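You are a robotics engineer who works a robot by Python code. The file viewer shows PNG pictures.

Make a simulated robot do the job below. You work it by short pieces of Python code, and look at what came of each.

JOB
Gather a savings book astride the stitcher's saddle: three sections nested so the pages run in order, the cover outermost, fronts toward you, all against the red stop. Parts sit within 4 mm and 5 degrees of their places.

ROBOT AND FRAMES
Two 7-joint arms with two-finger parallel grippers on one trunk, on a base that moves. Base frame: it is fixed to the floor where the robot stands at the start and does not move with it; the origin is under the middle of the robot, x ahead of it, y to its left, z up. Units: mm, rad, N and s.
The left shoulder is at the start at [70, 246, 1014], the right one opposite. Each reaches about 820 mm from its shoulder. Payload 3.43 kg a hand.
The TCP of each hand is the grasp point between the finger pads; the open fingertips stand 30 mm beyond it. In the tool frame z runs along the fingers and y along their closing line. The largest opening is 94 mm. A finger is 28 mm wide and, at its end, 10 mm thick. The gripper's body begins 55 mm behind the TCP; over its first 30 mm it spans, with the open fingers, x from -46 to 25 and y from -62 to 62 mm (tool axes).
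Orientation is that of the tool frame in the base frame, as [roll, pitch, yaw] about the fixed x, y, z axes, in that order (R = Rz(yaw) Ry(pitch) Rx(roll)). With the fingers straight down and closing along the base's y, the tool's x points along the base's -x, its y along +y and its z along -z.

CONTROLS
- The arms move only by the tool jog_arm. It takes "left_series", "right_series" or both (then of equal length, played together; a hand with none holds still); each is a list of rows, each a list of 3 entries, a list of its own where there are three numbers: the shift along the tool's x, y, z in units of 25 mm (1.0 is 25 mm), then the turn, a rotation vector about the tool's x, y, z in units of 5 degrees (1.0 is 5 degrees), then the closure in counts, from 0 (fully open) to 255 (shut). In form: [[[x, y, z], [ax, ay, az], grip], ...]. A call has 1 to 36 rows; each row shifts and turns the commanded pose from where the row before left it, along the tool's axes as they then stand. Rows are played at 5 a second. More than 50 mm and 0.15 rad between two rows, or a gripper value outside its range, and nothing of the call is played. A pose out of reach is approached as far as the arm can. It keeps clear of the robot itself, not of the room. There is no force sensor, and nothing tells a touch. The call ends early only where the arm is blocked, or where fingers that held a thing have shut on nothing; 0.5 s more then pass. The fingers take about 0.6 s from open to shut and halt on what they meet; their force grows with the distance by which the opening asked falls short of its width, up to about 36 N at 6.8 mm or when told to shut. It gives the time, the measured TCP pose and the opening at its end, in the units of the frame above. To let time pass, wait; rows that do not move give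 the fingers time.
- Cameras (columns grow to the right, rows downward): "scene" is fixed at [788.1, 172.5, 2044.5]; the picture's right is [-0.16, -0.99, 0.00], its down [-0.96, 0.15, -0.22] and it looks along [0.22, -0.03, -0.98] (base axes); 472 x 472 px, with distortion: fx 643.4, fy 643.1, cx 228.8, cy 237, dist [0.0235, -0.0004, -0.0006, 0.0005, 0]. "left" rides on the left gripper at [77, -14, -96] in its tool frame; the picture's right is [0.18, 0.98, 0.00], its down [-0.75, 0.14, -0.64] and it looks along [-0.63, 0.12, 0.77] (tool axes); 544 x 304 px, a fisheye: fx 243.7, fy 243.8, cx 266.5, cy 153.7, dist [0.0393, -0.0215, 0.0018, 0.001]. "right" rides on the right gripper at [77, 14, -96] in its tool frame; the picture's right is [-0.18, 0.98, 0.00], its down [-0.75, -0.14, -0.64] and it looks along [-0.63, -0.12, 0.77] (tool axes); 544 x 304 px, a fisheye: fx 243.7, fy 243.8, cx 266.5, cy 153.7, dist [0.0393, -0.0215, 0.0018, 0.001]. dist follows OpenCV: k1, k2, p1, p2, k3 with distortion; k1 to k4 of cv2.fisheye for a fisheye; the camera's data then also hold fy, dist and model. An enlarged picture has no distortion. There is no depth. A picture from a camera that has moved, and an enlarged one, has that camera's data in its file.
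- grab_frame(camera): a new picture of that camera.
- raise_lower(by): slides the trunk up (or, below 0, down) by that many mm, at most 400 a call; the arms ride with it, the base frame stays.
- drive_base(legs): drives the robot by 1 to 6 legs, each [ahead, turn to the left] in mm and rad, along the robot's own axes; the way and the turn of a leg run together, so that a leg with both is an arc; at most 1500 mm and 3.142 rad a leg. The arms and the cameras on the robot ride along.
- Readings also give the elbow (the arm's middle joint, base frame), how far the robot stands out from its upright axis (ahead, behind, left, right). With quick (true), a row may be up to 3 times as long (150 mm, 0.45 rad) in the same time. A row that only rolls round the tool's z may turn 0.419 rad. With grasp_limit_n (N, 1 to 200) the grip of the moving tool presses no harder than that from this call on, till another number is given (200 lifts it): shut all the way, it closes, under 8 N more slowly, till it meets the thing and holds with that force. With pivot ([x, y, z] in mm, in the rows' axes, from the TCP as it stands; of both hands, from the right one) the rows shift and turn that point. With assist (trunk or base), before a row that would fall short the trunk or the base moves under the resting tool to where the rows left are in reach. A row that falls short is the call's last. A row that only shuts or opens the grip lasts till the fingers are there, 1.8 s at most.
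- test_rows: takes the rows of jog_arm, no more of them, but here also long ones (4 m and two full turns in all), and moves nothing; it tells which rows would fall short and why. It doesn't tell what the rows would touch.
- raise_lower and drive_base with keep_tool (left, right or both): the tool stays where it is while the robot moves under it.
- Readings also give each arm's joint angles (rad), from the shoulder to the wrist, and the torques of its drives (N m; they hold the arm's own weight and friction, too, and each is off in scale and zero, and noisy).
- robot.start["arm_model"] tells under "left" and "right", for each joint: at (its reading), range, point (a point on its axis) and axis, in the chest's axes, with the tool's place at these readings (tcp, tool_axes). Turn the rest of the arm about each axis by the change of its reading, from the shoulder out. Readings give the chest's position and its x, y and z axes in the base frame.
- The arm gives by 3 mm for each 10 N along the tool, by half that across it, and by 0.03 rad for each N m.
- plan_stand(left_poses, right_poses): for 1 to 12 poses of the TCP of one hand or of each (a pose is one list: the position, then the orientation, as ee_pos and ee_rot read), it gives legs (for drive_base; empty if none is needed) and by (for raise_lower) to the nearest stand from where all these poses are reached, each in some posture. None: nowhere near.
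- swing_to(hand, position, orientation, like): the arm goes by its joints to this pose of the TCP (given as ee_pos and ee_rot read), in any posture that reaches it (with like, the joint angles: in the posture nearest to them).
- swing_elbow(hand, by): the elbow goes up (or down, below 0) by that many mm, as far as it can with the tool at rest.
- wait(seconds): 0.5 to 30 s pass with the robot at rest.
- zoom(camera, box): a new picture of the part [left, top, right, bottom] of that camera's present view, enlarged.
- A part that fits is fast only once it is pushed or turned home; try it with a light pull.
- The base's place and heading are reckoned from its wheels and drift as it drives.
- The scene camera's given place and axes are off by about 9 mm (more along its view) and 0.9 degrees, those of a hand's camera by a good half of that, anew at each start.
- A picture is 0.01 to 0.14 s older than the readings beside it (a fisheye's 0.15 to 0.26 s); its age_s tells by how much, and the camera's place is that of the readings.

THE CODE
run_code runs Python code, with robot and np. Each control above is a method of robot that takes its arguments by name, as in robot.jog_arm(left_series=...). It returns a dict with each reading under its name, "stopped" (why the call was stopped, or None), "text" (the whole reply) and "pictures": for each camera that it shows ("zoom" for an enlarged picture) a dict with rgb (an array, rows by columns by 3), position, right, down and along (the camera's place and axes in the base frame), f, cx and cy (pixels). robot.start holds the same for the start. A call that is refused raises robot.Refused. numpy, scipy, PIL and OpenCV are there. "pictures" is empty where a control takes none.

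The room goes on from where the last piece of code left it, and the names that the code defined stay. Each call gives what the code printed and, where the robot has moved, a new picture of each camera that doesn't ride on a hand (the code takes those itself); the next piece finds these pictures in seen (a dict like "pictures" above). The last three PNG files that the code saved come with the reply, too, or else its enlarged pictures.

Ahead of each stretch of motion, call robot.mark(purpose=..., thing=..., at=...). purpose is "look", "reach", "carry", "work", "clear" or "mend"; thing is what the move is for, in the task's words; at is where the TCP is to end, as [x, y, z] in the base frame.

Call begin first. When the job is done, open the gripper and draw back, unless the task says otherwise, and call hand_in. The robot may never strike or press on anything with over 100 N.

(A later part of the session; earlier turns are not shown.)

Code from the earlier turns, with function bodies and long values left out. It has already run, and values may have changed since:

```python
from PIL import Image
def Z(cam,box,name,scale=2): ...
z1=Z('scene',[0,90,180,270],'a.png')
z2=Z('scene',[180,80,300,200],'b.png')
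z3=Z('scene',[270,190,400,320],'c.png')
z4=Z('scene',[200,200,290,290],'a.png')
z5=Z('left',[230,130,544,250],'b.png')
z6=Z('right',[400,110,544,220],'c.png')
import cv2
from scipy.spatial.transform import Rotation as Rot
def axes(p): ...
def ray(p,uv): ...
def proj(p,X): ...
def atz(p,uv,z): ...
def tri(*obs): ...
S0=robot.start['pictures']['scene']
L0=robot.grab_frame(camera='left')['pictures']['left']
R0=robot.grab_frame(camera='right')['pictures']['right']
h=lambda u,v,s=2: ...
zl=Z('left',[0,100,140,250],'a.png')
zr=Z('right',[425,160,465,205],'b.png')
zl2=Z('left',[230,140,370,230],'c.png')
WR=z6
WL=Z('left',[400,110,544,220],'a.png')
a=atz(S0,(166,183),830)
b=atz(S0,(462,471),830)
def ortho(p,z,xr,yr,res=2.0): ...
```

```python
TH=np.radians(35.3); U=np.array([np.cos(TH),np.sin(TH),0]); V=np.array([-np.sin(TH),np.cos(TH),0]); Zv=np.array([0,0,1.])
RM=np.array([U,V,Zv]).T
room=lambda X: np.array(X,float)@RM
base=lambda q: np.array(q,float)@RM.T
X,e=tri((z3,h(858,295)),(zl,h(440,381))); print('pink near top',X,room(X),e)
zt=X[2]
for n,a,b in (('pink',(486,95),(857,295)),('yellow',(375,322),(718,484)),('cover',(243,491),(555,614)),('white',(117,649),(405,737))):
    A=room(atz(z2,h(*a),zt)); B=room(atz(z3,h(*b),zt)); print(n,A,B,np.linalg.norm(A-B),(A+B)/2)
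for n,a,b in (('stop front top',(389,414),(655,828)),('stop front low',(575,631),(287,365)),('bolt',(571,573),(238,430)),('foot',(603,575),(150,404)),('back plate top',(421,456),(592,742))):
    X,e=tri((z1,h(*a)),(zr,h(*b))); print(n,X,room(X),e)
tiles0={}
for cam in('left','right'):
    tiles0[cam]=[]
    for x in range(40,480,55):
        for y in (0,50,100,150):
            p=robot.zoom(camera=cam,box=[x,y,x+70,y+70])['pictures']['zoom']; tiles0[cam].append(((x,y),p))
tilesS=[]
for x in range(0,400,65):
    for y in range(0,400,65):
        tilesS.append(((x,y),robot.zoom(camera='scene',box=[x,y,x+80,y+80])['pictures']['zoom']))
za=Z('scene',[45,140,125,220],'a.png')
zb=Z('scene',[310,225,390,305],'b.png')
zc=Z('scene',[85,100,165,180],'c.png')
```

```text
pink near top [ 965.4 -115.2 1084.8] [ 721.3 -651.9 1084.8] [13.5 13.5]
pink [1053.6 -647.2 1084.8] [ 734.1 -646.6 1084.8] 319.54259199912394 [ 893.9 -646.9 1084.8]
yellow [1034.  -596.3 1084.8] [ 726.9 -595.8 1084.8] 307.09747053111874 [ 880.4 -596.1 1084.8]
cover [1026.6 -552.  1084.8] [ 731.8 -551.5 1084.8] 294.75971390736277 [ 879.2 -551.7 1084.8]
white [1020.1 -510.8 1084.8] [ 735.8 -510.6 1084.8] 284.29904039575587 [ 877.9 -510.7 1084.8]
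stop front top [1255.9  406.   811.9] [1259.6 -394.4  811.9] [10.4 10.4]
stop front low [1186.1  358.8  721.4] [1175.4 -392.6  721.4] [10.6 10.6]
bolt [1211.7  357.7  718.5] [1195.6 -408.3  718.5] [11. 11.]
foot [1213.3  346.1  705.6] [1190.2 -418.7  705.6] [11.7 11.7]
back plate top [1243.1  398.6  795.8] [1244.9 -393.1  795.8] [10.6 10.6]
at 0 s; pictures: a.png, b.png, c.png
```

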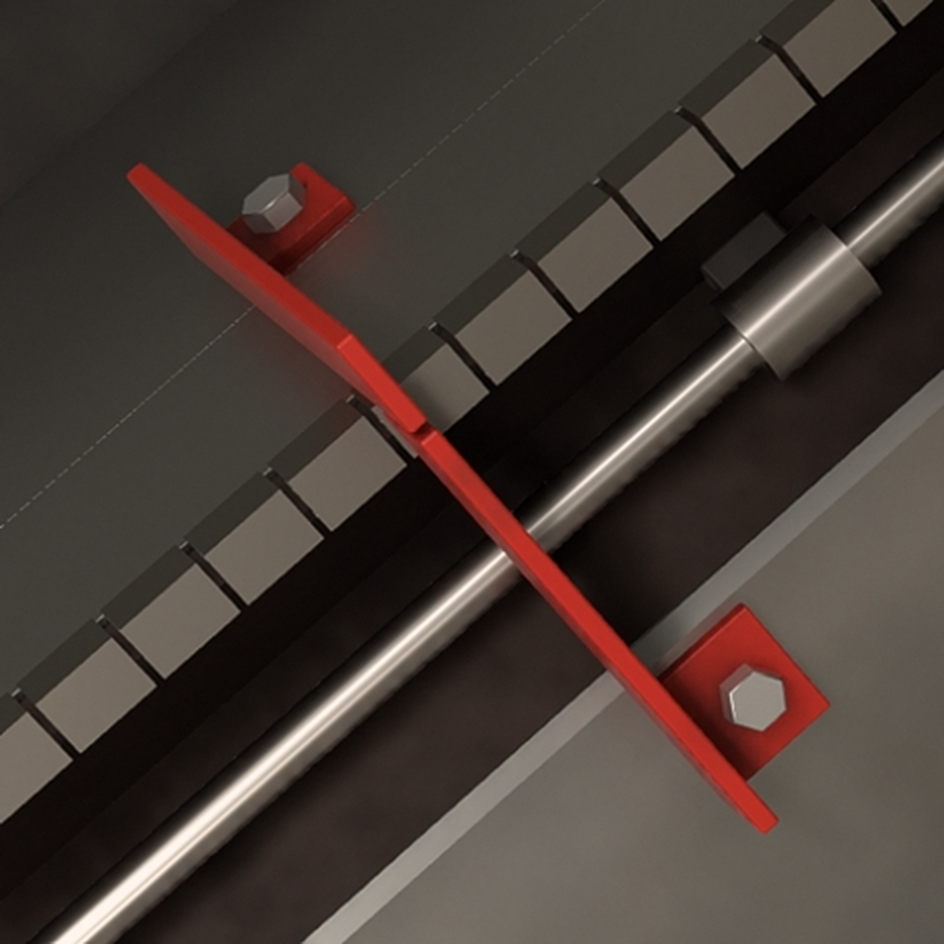

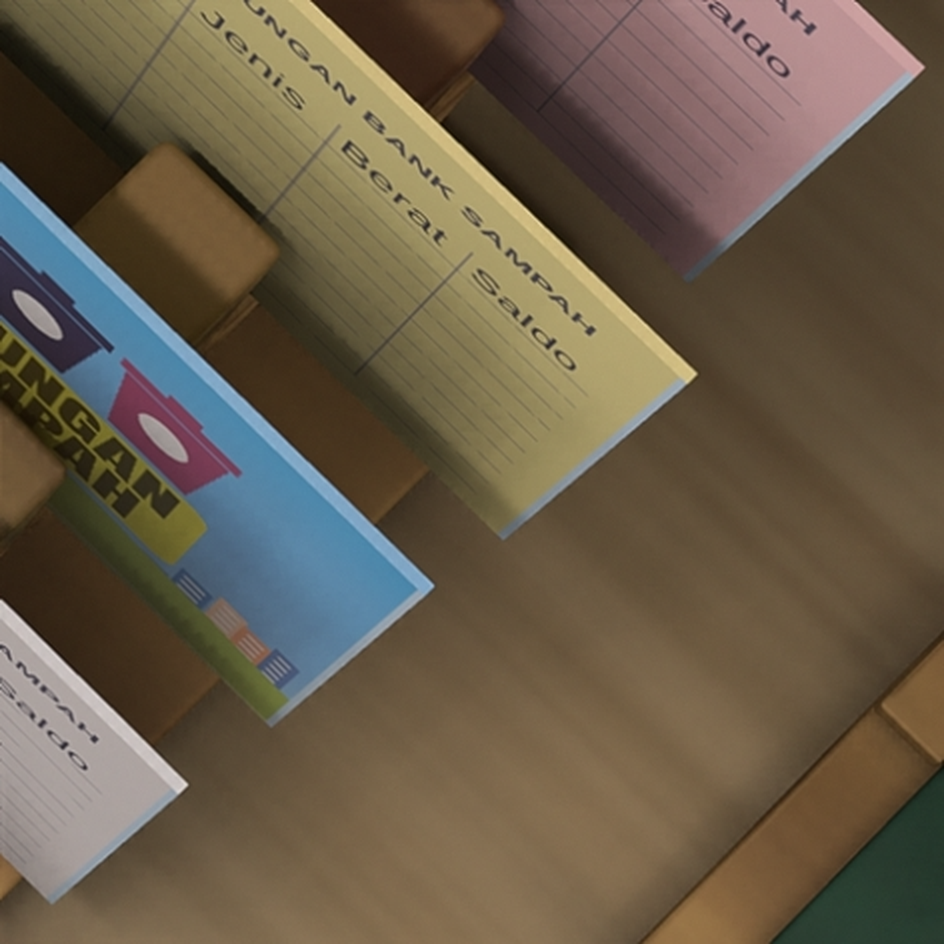

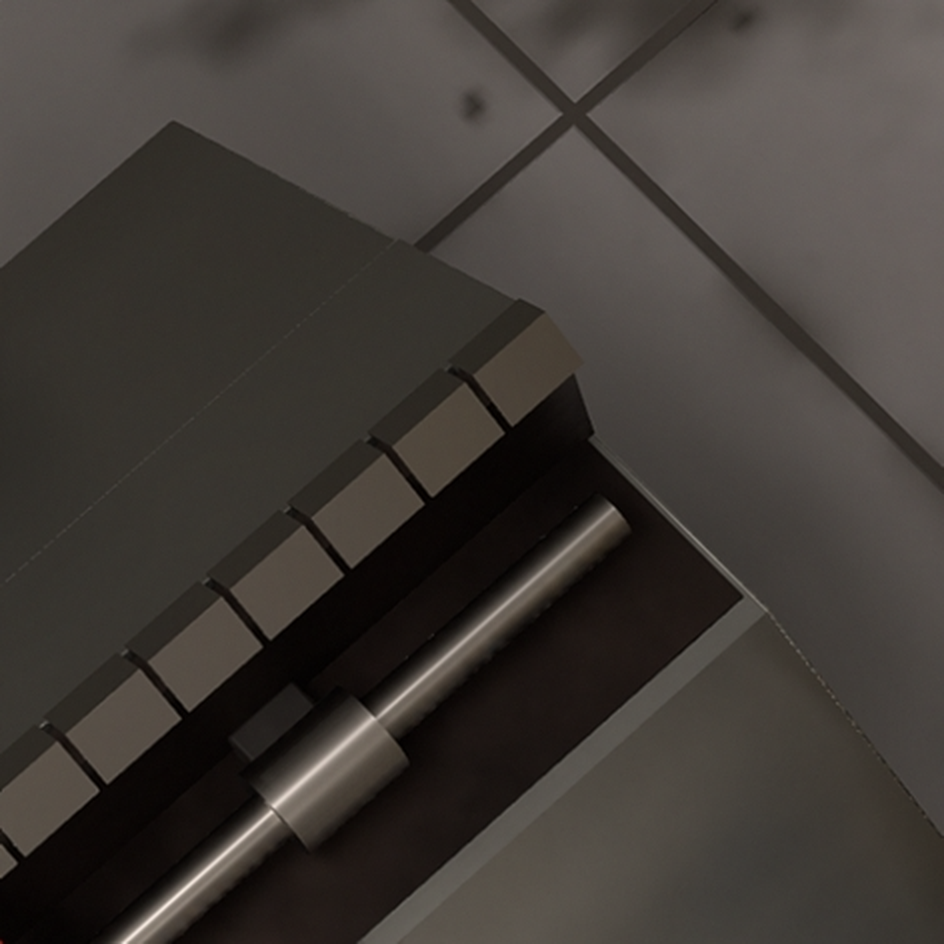

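```python
from scipy.optimize import least_squares
AM=robot.start['arm_model']
def fk(side,q):
    m=AM[side]; R=np.eye(3); t=np.zeros(3); pts=[]
    for i in range(7):
        a=np.array(m['axis'][i]);a=a/np.linalg.norm(a);p=np.array(m['point'][i])
        pts.append(R@p+t)
        Ri=Rot.from_rotvec(a*(q[i]-m['at'][i])).as_matrix()
        t=R@(p-Ri@p)+t; R=R@Ri
    return R@np.array(m['tcp'])+t, R@np.array(m['tool_axes']).T, np.array(pts)
def Rdown(ang):  # tool x at base-frame angle ang, fingers down
    x=np.array([np.cos(ang),np.sin(ang),0]); z=np.array([0,0,-1.]); return np.array([x,np.cross(z,x),z]).T
def ik(side,P,R,q0):
    rg=np.array(AM[side]['range'])
    def f(q):
        p,r,_=fk(side,q); return np.r_[p-P,300*Rot.from_matrix(r@R.T).as_rotvec(),2*(q-q0),0.3*(q-rg.mean(1))]
    s=least_squares(f,np.clip(q0,rg[:,0]+.051,rg[:,1]-.051),bounds=(rg[:,0]+.05,rg[:,1]-.05)); return s.x,np.linalg.norm(s.fun[:6])
def trial(bu,bv,hd,zc,case):
    B=base([bu,bv,zc]); Rb=Rot.from_euler('z',np.radians(hd)).as_matrix()
    q=np.array(AM['left']['at']); a0=np.degrees(np.pi+np.radians(hd)-TH)
    ar=180 if case=='A' else 0
    cur=np.r_[room(B+Rb@np.array(AM['left']['tcp'])),a0]
    way=[[885,-610,1060,ar],[885,-650,1230,ar],[1250,-232,1000,ar+90],[1250,-232,810,ar+90],[1250,-232,1000,ar+90],[885,-535,1100,ar],[885,-535,975,ar]]
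    for w in way:
        w=np.array(w,float); em=0
        for t in np.linspace(0,1,7)[1:]:
            c=cur+(w-cur)*t
            q,e=ik('left',Rb.T@(base(c[:3])-B),Rb.T@Rdown(np.radians(c[3])+TH),q); em=max(em,e)
        cur=w; print(case,w,np.round(q,2).tolist(),round(em,1),'elbow',room(B+Rb@fk('left',q)[2][3]))
for case in 'AB': trial(470,-230,-25,1160,case)
print('poster corner',[room(tri((zl,h(468,222)),(R0,h(555,399)))[0]),room(tri((zl,h(468,222)),(S0,(439,210)))[0])])
print('yellow divider top', room(tri((L0,h(72,127)),(R0,h(566,143)))[0]))
print('poster top ray',[room(atz(zl,h(195,437),z)) for z in (1100,1150,1200)])
print('shelf upright',[room(atz(WR,h(40,790),z)) for z in (1300,1340,1350,1360)], room([535,-420,0]))
def pose(q,a): return list(base(q))+list(Rot.from_matrix(Rdown(np.radians(a)+TH)).as_euler('xyz'))
for ar in (180,0):
    print(robot.plan_stand(left_poses=[pose([885,-650,1220],ar),pose([885,-535,975],ar),pose([1250,-232,810],ar+90),pose([1250,-232,1000],ar+90)])['text'])
```

```text
A [ 885. -610. 1060.  180.] [2.62, -0.06, 0.15, 1.59, 0.3, -1.21, 1.56] 0.0 elbow [ 783.3 -325.6 1396.5]
A [ 885. -650. 1230.  180.] [2.6, -0.06, 0.21, 1.04, 0.55, -1.9, 1.88] 0.0 elbow [ 783.4 -331.2 1392.7]
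A [1250. -232. 1000.  270.] [2.55, 0.61, -0.76, 1.28, 0.39, -1.22, 1.99] 0.0 elbow [ 948.6 -203.7 1335. ]
A [1250. -232.  810.  270.] [2.03, 0.8, -0.47, 1.13, 0.41, -0.89, 1.83] 0.0 elbow [ 998.3 -220.3 1221.8]
A [1250. -232. 1000.  270.] [2.5, 0.57, -0.8, 1.28, 0.49, -1.22, 1.94] 0.0 elbow [ 947.  -217.5 1333.7]
A [ 885. -535. 1100.  180.] [2.9, -0.05, 0.08, 1.86, 0.37, -1.22, 1.46] 0.0 elbow [ 753.8 -261.4 1433.7]
A [ 885. -535.  975.  180.] [2.65, -0.07, 0.07, 1.94, 0.26, -0.82, 1.32] 0.0 elbow [ 779.9 -320.4 1400.8]
B [ 885. -610. 1060.    0.] [2.25, 0.57, 0.91, 1.59, -0.52, -1.61, -0.84] 0.0 elbow [ 941.6 -284.1 1307.3]
B [ 885. -650. 1230.    0.] [2.37, 0.29, 0.94, 1.04, -0.04, -2.12, -0.81] 0.0 elbow [ 875.8 -321.4 1351.5]
B [1250. -232. 1000.   90.] [2.87, 1.7, 0.51, 1.28, -0.98, -2.2, -0.1] 0.0 elbow [ 979.2  -42.1 1132.2]
B [1250. -232.  810.   90.] [2.15, 1.36, 0.27, 1.13, -0.78, -1.16, -0.65] 0.1 elbow [ 998.9  -91.5 1173.1]
B [1250. -232. 1000.   90.] [2.5, 1.65, 0.8, 1.28, -0.95, -2.11, -0.14] 0.0 elbow [ 978.7  -38.8 1147.3]
B [ 885. -535. 1100.    0.] [2.26, 0.87, 1.12, 1.86, -0.53, -1.89, -0.6] 0.0 elbow [ 979.1 -212.8 1282. ]
B [ 885. -535.  975.    0.] [2.06, 0.89, 1.02, 1.94, -0.88, -1.57, -0.69] 0.0 elbow [ 991.9 -226.2 1241.9]
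poster corner [array([ 662.1, -849.1,  845. ]), array([ 674.8, -835.2,  843.9])]
yellow divider top [ 368.9 -550.1  867.9]
poster top ray [array([  664.7, -1015.5,  1100. ]), array([ 621. , -737.9, 1150. ]), array([ 577.2, -460.3, 1200. ])]
shelf upright [array([ 149.1, -894.7, 1300. ]), array([ 277.3, -237.6, 1340. ]), array([ 309.3,  -73.4, 1350. ]), array([ 341.4,   90.9, 1360. ])] [ 193.9 -651.9    0. ]
legs: [[675.0, 0.0], [0.0, -0.262]]
by: 100.0
legs: [[675.0, 0.0], [0.0, -0.262]]
by: 100.0
at 0 s; pictures: scene
```

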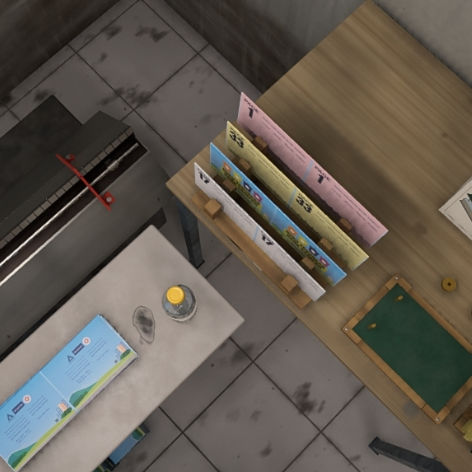

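```python
def arcs(legs,s=(0,0,0)):
    x,y,t=s; path=[]
    for l,a in legs:
        for i in range(50):
            t+=a/100; x+=l/50*np.cos(t); y+=l/50*np.sin(t); t+=a/100; path.append((x,y,t))
    return np.array(path)
tgt=base([470,-230,0]); hd=np.radians(-25)
sol=least_squares(lambda p: arcs([(p[0],p[2]),(p[1],hd-p[2])],(0,2.6,0))[-1,:2].tolist()+[p[0]-p[1]]-np.r_[tgt[:2],0],[270,270,.5]).x
legs=[[float(sol[0]),float(sol[2])],[float(sol[1]),float(hd-sol[2])]]; P=arcs(legs,(0,2.6,0)); print(legs,P[-1])
for n,o in (('bundle',(665,405)),('bundle2',(560,560)),('leg',(490,-270))): print(n,np.min(np.linalg.norm(P[:,:2]-o,axis=1)))
def wp(P,r): return P[:,:2]+np.c_[r[0]*np.cos(P[:,2])-r[1]*np.sin(P[:,2]),r[0]*np.sin(P[:,2])+r[1]*np.cos(P[:,2])]
dm=[np.min(np.linalg.norm(wp(P,r)-(535,-420),axis=1)) for r in ((531,-249),(400,-260),(246,-274),(70,-246))]; print(dm)
assert min(dm)>160
end=wp(P,(515,280))[-1]
robot.mark(purpose='reach',thing='the section with page 33 in the rack',at=[float(end[0]),float(end[1]),1179.])
r=robot.drive_base(legs=legs); print(r['text'])
def G(cam,name=None,s=2):
    p=robot.grab_frame(camera=cam)['pictures'][cam]
    if name: Image.fromarray(p['rgb']).resize((544*s,304*s),Image.LANCZOS).save(name)
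    return p
L1=G('left','a.png'); R1=G('right','b.png'); st1=r
```

```text
[[269.69941280446216, 0.5273523074546889], [269.69941280446216, -0.9636846204532712]] [516.5  83.9  -0.4]
bundle 353.7962416011661
bundle2 467.62403094576547
leg 354.8716582845326
[np.float64(179.28708811446796), np.float64(207.43312248697822), np.float64(175.6057603456713), np.float64(258.18530101973124)]
time: 4.8
left_ee_pos: [1095.2, 109.9, 1180.0]
left_ee_rot: [3.14, 0.001, 2.69]
left_width: 93.9
left_joint angles: [2.772, 0.272, 0.339, 1.042, 0.442, -2.265, 0.963]
left_joint torques: [12.96, -2.85, 2.3, -6.22, -0.01, -0.23, 0.04]
left_elbow: [824.4, 279.5, 1267.2]
right_ee_pos: [877.5, -372.5, 1229.6]
right_ee_rot: [3.14, 0.0, 2.69]
right_width: 94.0
right_joint angles: [2.576, 0.145, 0.449, 0.586, 1.504, 2.801, 2.033]
right_joint torques: [16.96, -1.51, 0.97, -5.86, -0.06, 0.31, 0.04]
right_elbow: [613.6, -270.8, 1243.6]
trunk travel left (down, up): [-594.0, 246.0]
robot x, y, heading: [508.9, 83.2, -0.451]
stands out: [590.0, 272.0, 380.0, 342.0]
chest position: [508.8, 84.3, 1013.2]
chest axes: [[0.8997, -0.4365, -0.0006], [0.4365, 0.8997, 0.0003], [0.0004, -0.0005, 1.0]]
at 5 s; pictures: scene, a.png, b.png
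```

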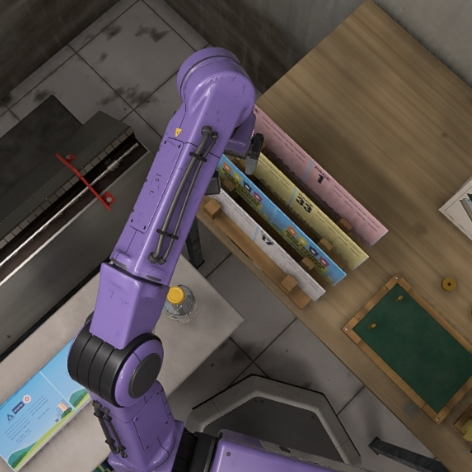

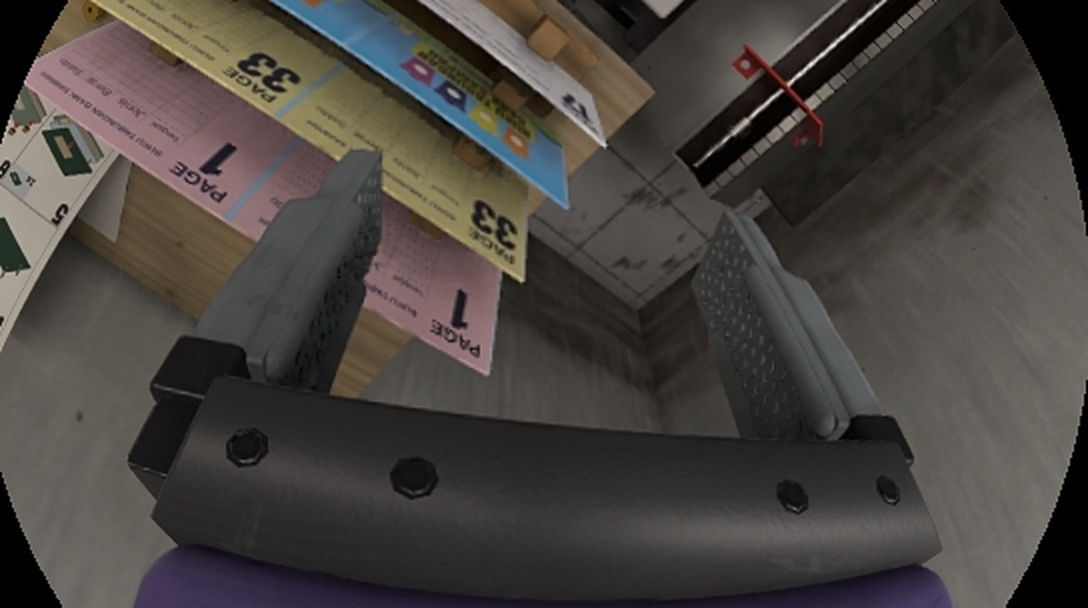

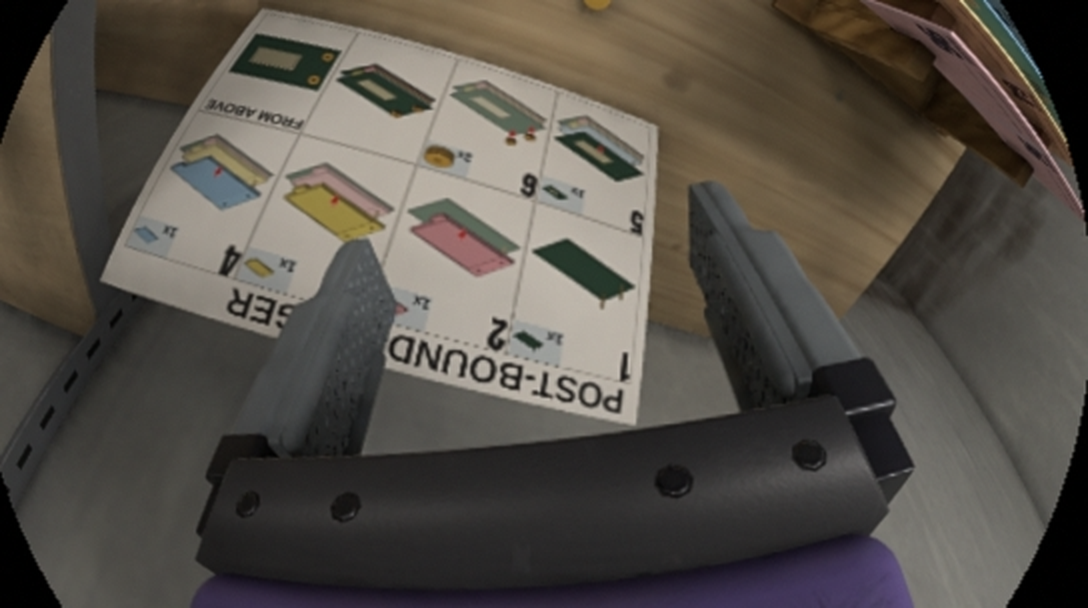

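```python
def info(p): print({k:(np.round(v,3).tolist() if isinstance(v,np.ndarray) else v) for k,v in p.items() if k!='rgb'})
r1a=Z('right',[420,0,460,30],'a.png'); info(r1a)
l1a=Z('left',[350,5,430,85],'b.png'); info(l1a)
l1b=Z('left',[200,40,350,195],'c.png'); info(l1b)
```

```text
{'position': [815.6, -325.7, 1325.5], 'right': [0.595, 0.804, -0.0], 'down': [0.616, -0.456, 0.642], 'along': [0.516, -0.382, -0.766], 'f': 1333.1, 'cx': -1059.1, 'cy': 1334.5, 'age_s': 0.191}
{'position': [1019.1, 129.9, 1275.4], 'right': [0.263, 0.965, 0.001], 'down': [0.74, -0.202, 0.642], 'along': [0.62, -0.168, -0.767], 'f': 991.6, 'cx': -361.4, 'cy': 831.8, 'age_s': 0.241}
{'position': [1019.1, 129.9, 1275.4], 'right': [0.263, 0.965, 0.001], 'down': [0.74, -0.202, 0.642], 'along': [0.62, -0.168, -0.767], 'f': 781.1, 'cx': 239.7, 'cy': 405.6, 'age_s': 0.241}
at 5 s; pictures: a.png, b.png, c.png
```

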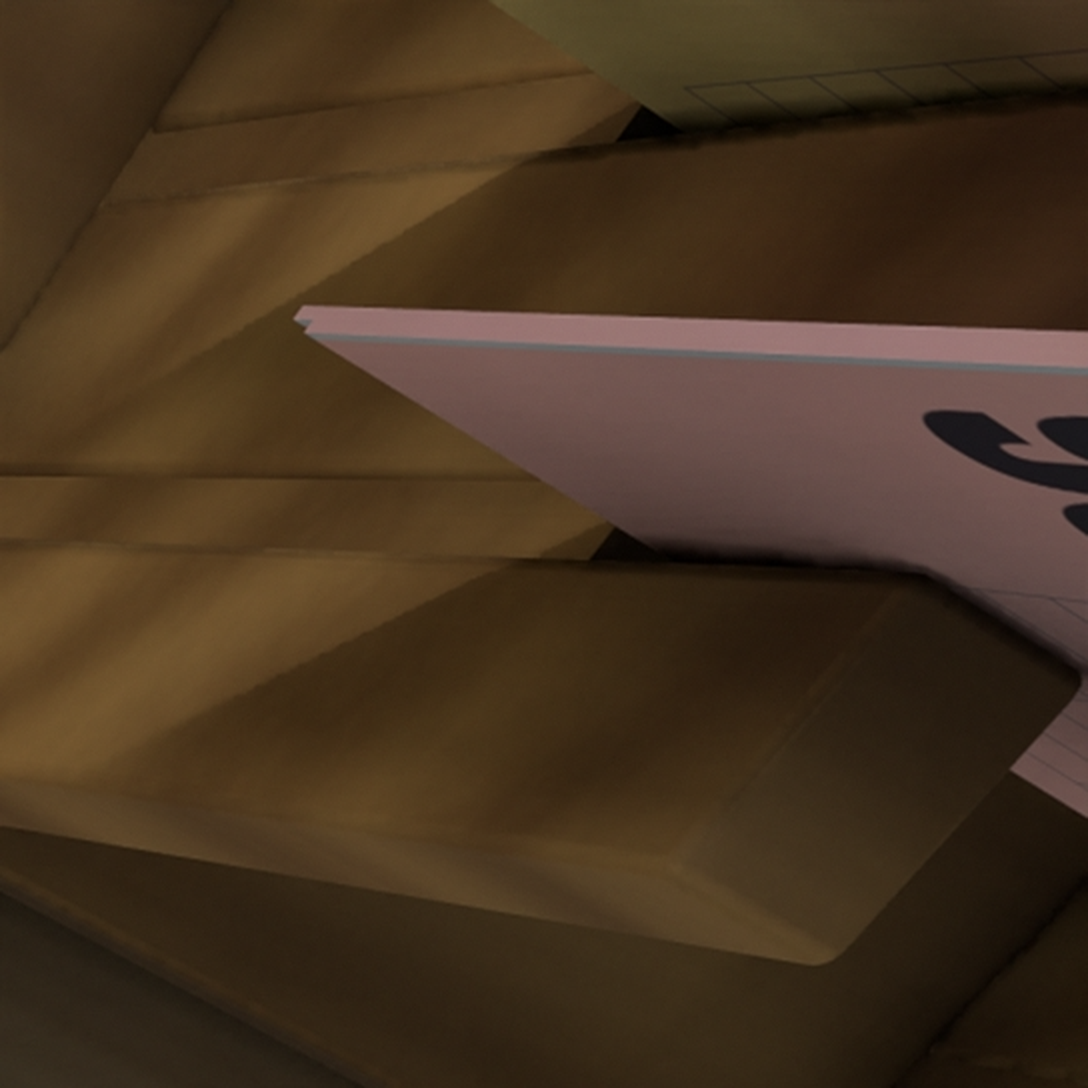

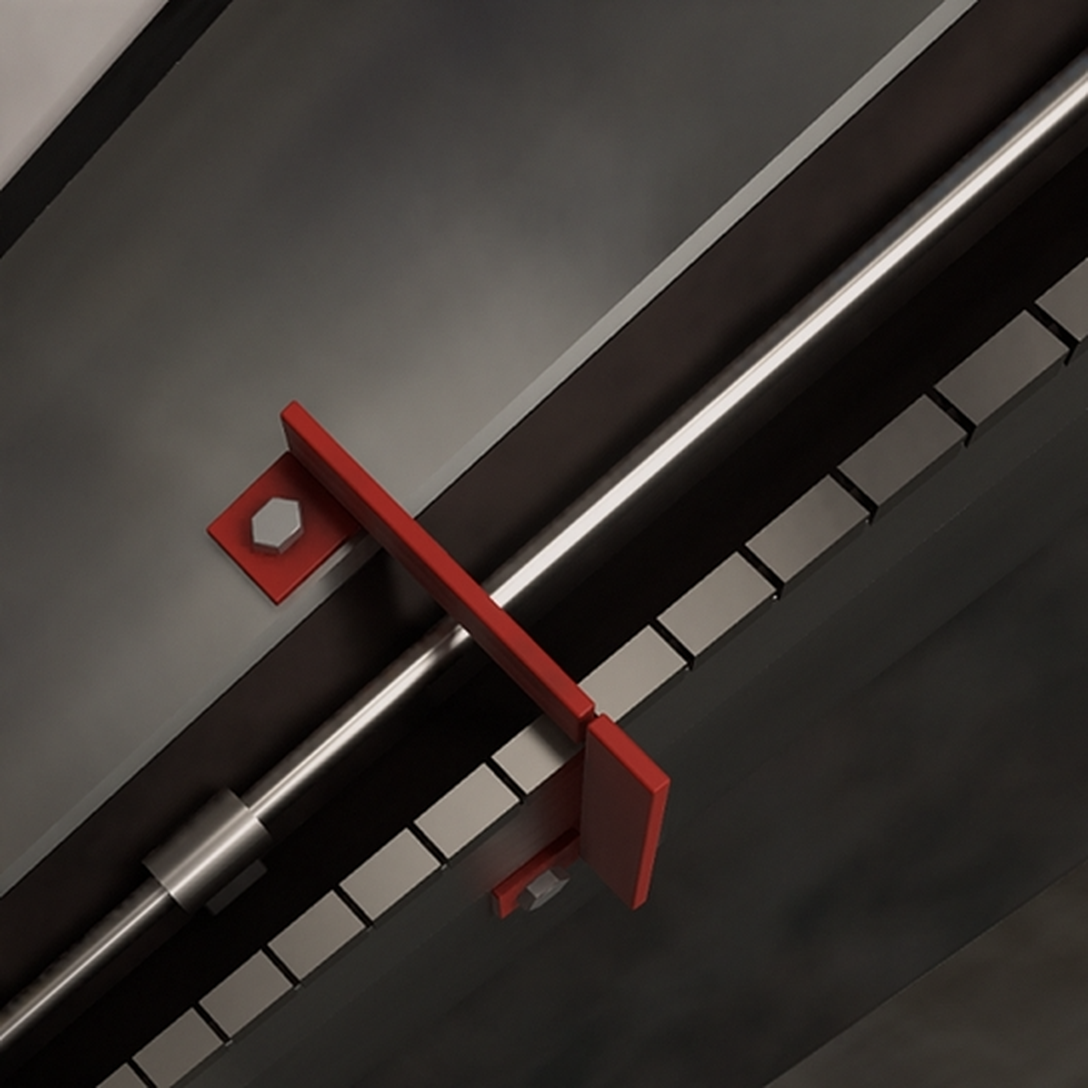

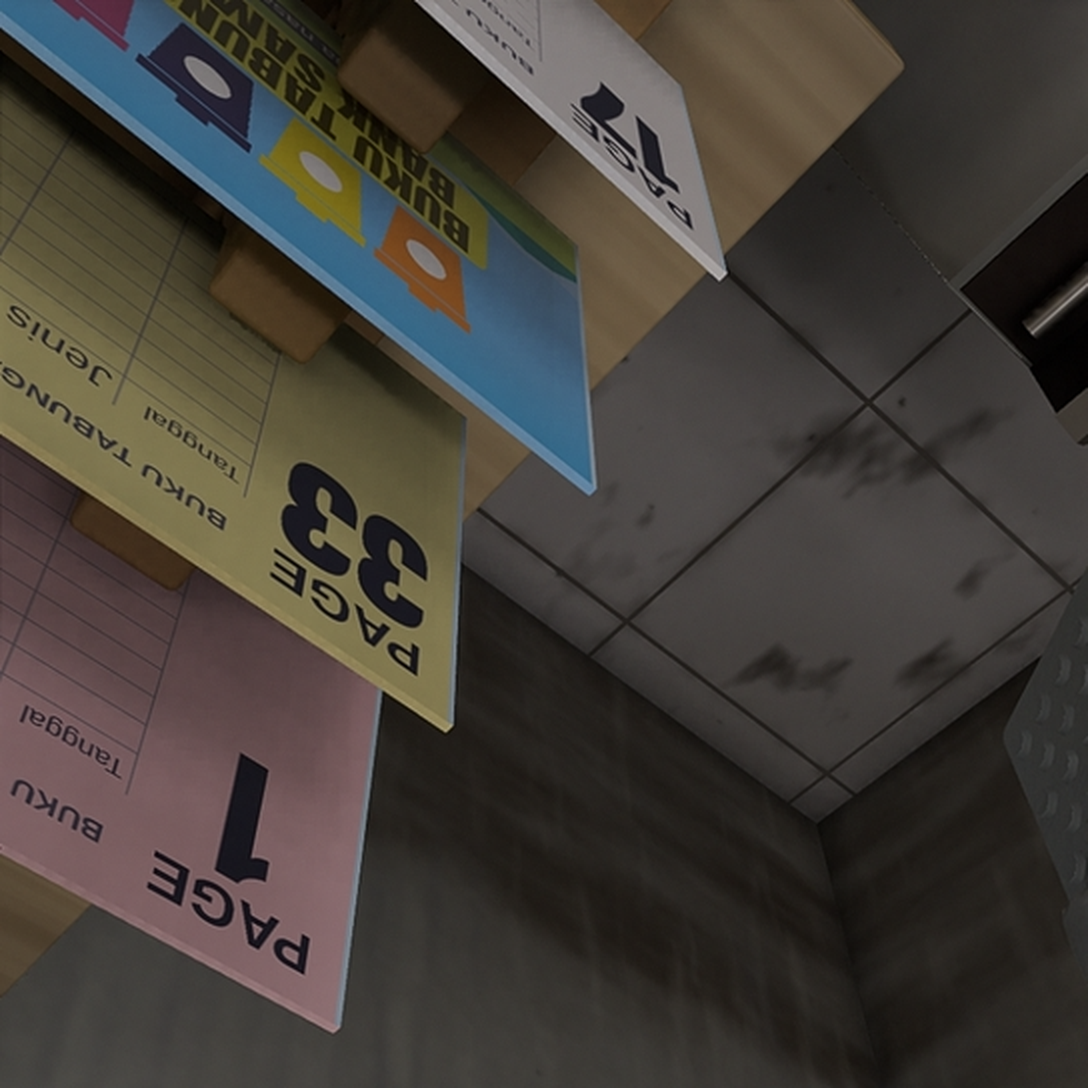

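```python
def Zat(cam,p,X,half,name,scale=2):
    u,v=proj(p,X)[0]; W,H=(472,472) if cam=='scene' else (544,304)
    b=[max(0,u-half),max(0,v-half),min(W,u+half),min(H,v+half)]
    b=[int(round(x)) for x in b]
    return Z(cam,b,name,scale)
o,d=ray(r1a,h(305,320)); print(proj(R1,o+d*400))
r1b=Z('right',[426,0,438,10],'a.png'); info(r1b)
r1c=Z('right',[468,8,482,22],'b.png'); info(r1c)
r1d=Z('right',[420,0,510,40],'c.png'); info(r1d)
```

```text
[[427.4  -2.4]]
{'position': [815.6, -325.7, 1325.5], 'right': [0.595, 0.804, -0.0], 'down': [0.616, -0.456, 0.642], 'along': [0.516, -0.382, -0.766], 'f': 2029.4, 'cx': -1618.4, 'cy': 1969.8, 'age_s': 0.191}
{'position': [815.6, -325.7, 1325.5], 'right': [0.595, 0.804, -0.0], 'down': [0.616, -0.456, 0.642], 'along': [0.516, -0.382, -0.766], 'f': 2029.4, 'cx': -2412.3, 'cy': 2058.1, 'age_s': 0.191}
{'position': [815.6, -325.7, 1325.5], 'right': [0.595, 0.804, -0.0], 'down': [0.616, -0.456, 0.642], 'along': [0.516, -0.382, -0.766], 'f': 347.3, 'cx': -201.0, 'cy': 744.7, 'age_s': 0.191}
at 5 s; pictures: a.png, b.png, c.png
```

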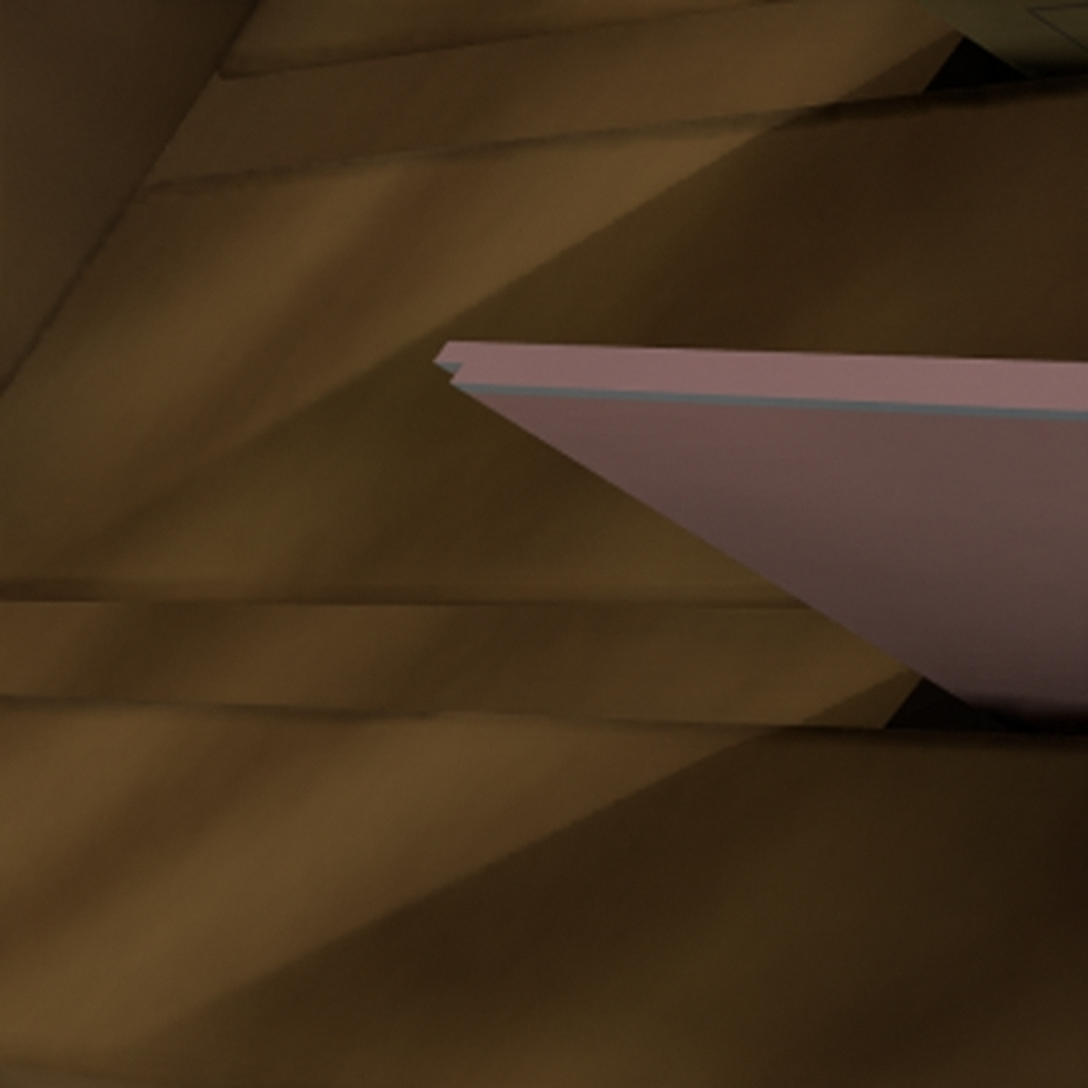

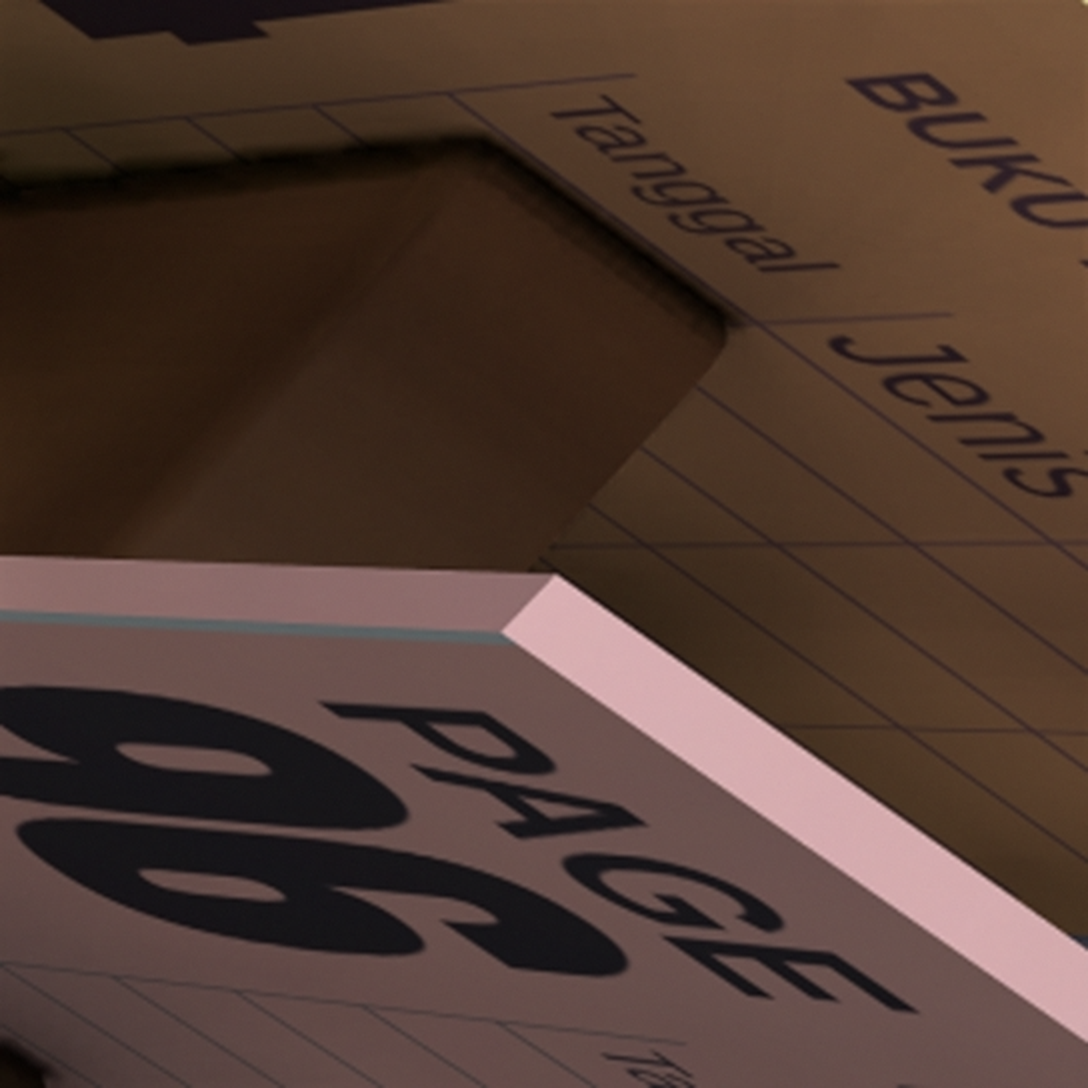

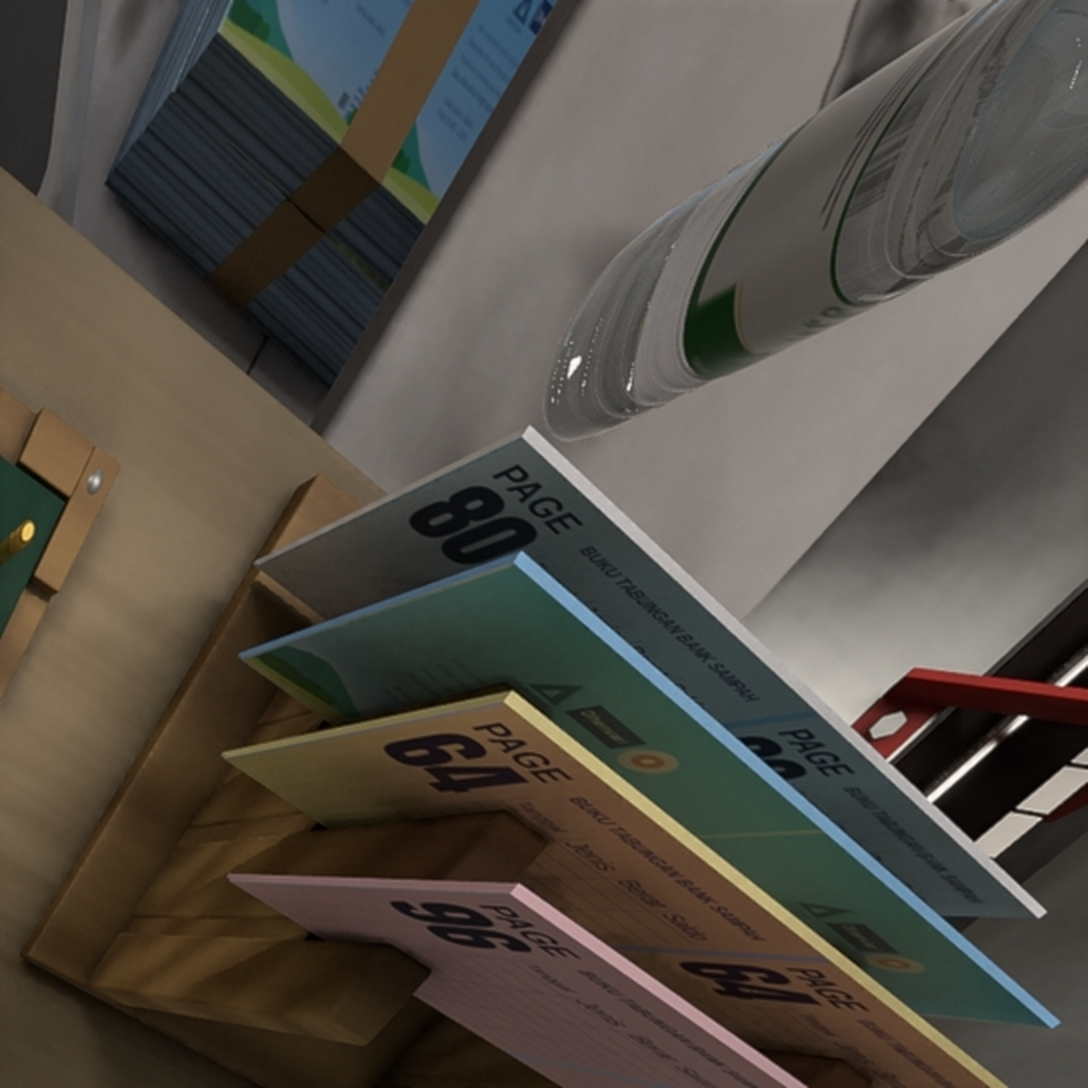

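```python
l1c=Z('left',[10,0,60,60],'a.png'); info(l1c)
r1e=Z('right',[495,0,510,12],'b.png'); info(r1e)
l1d=Z('left',[150,50,420,230],'c.png'); info(l1d)
def tiles(cam,xs=range(20,480,55),ys=(0,50,100,150),w=70):
    return [((x,y),robot.zoom(camera=cam,box=[x,y,x+w,y+w])['pictures']['zoom']) for x in xs for y in ys]
tiles1={'left':tiles('left'),'right':tiles('right')}
print(proj(R1,base([1250,-393,790])))
```

```text
{'position': [1019.1, 129.9, 1275.4], 'right': [0.263, 0.965, 0.001], 'down': [0.74, -0.202, 0.642], 'along': [0.62, -0.168, -0.767], 'f': 337.9, 'cx': 724.5, 'cy': 724.5, 'age_s': 0.241}
{'position': [815.6, -325.7, 1325.5], 'right': [0.595, 0.804, -0.0], 'down': [0.616, -0.456, 0.642], 'along': [0.516, -0.382, -0.766], 'f': 469.7, 'cx': -463.5, 'cy': 1007.2, 'age_s': 0.191}
{'position': [1019.1, 129.9, 1275.4], 'right': [0.263, 0.965, 0.001], 'down': [0.74, -0.202, 0.642], 'along': [0.62, -0.168, -0.767], 'f': 413.3, 'cx': 225.9, 'cy': 302.7, 'age_s': 0.241}
[[537.   21.9]]
at 5 s; pictures: a.png, b.png, c.png
```

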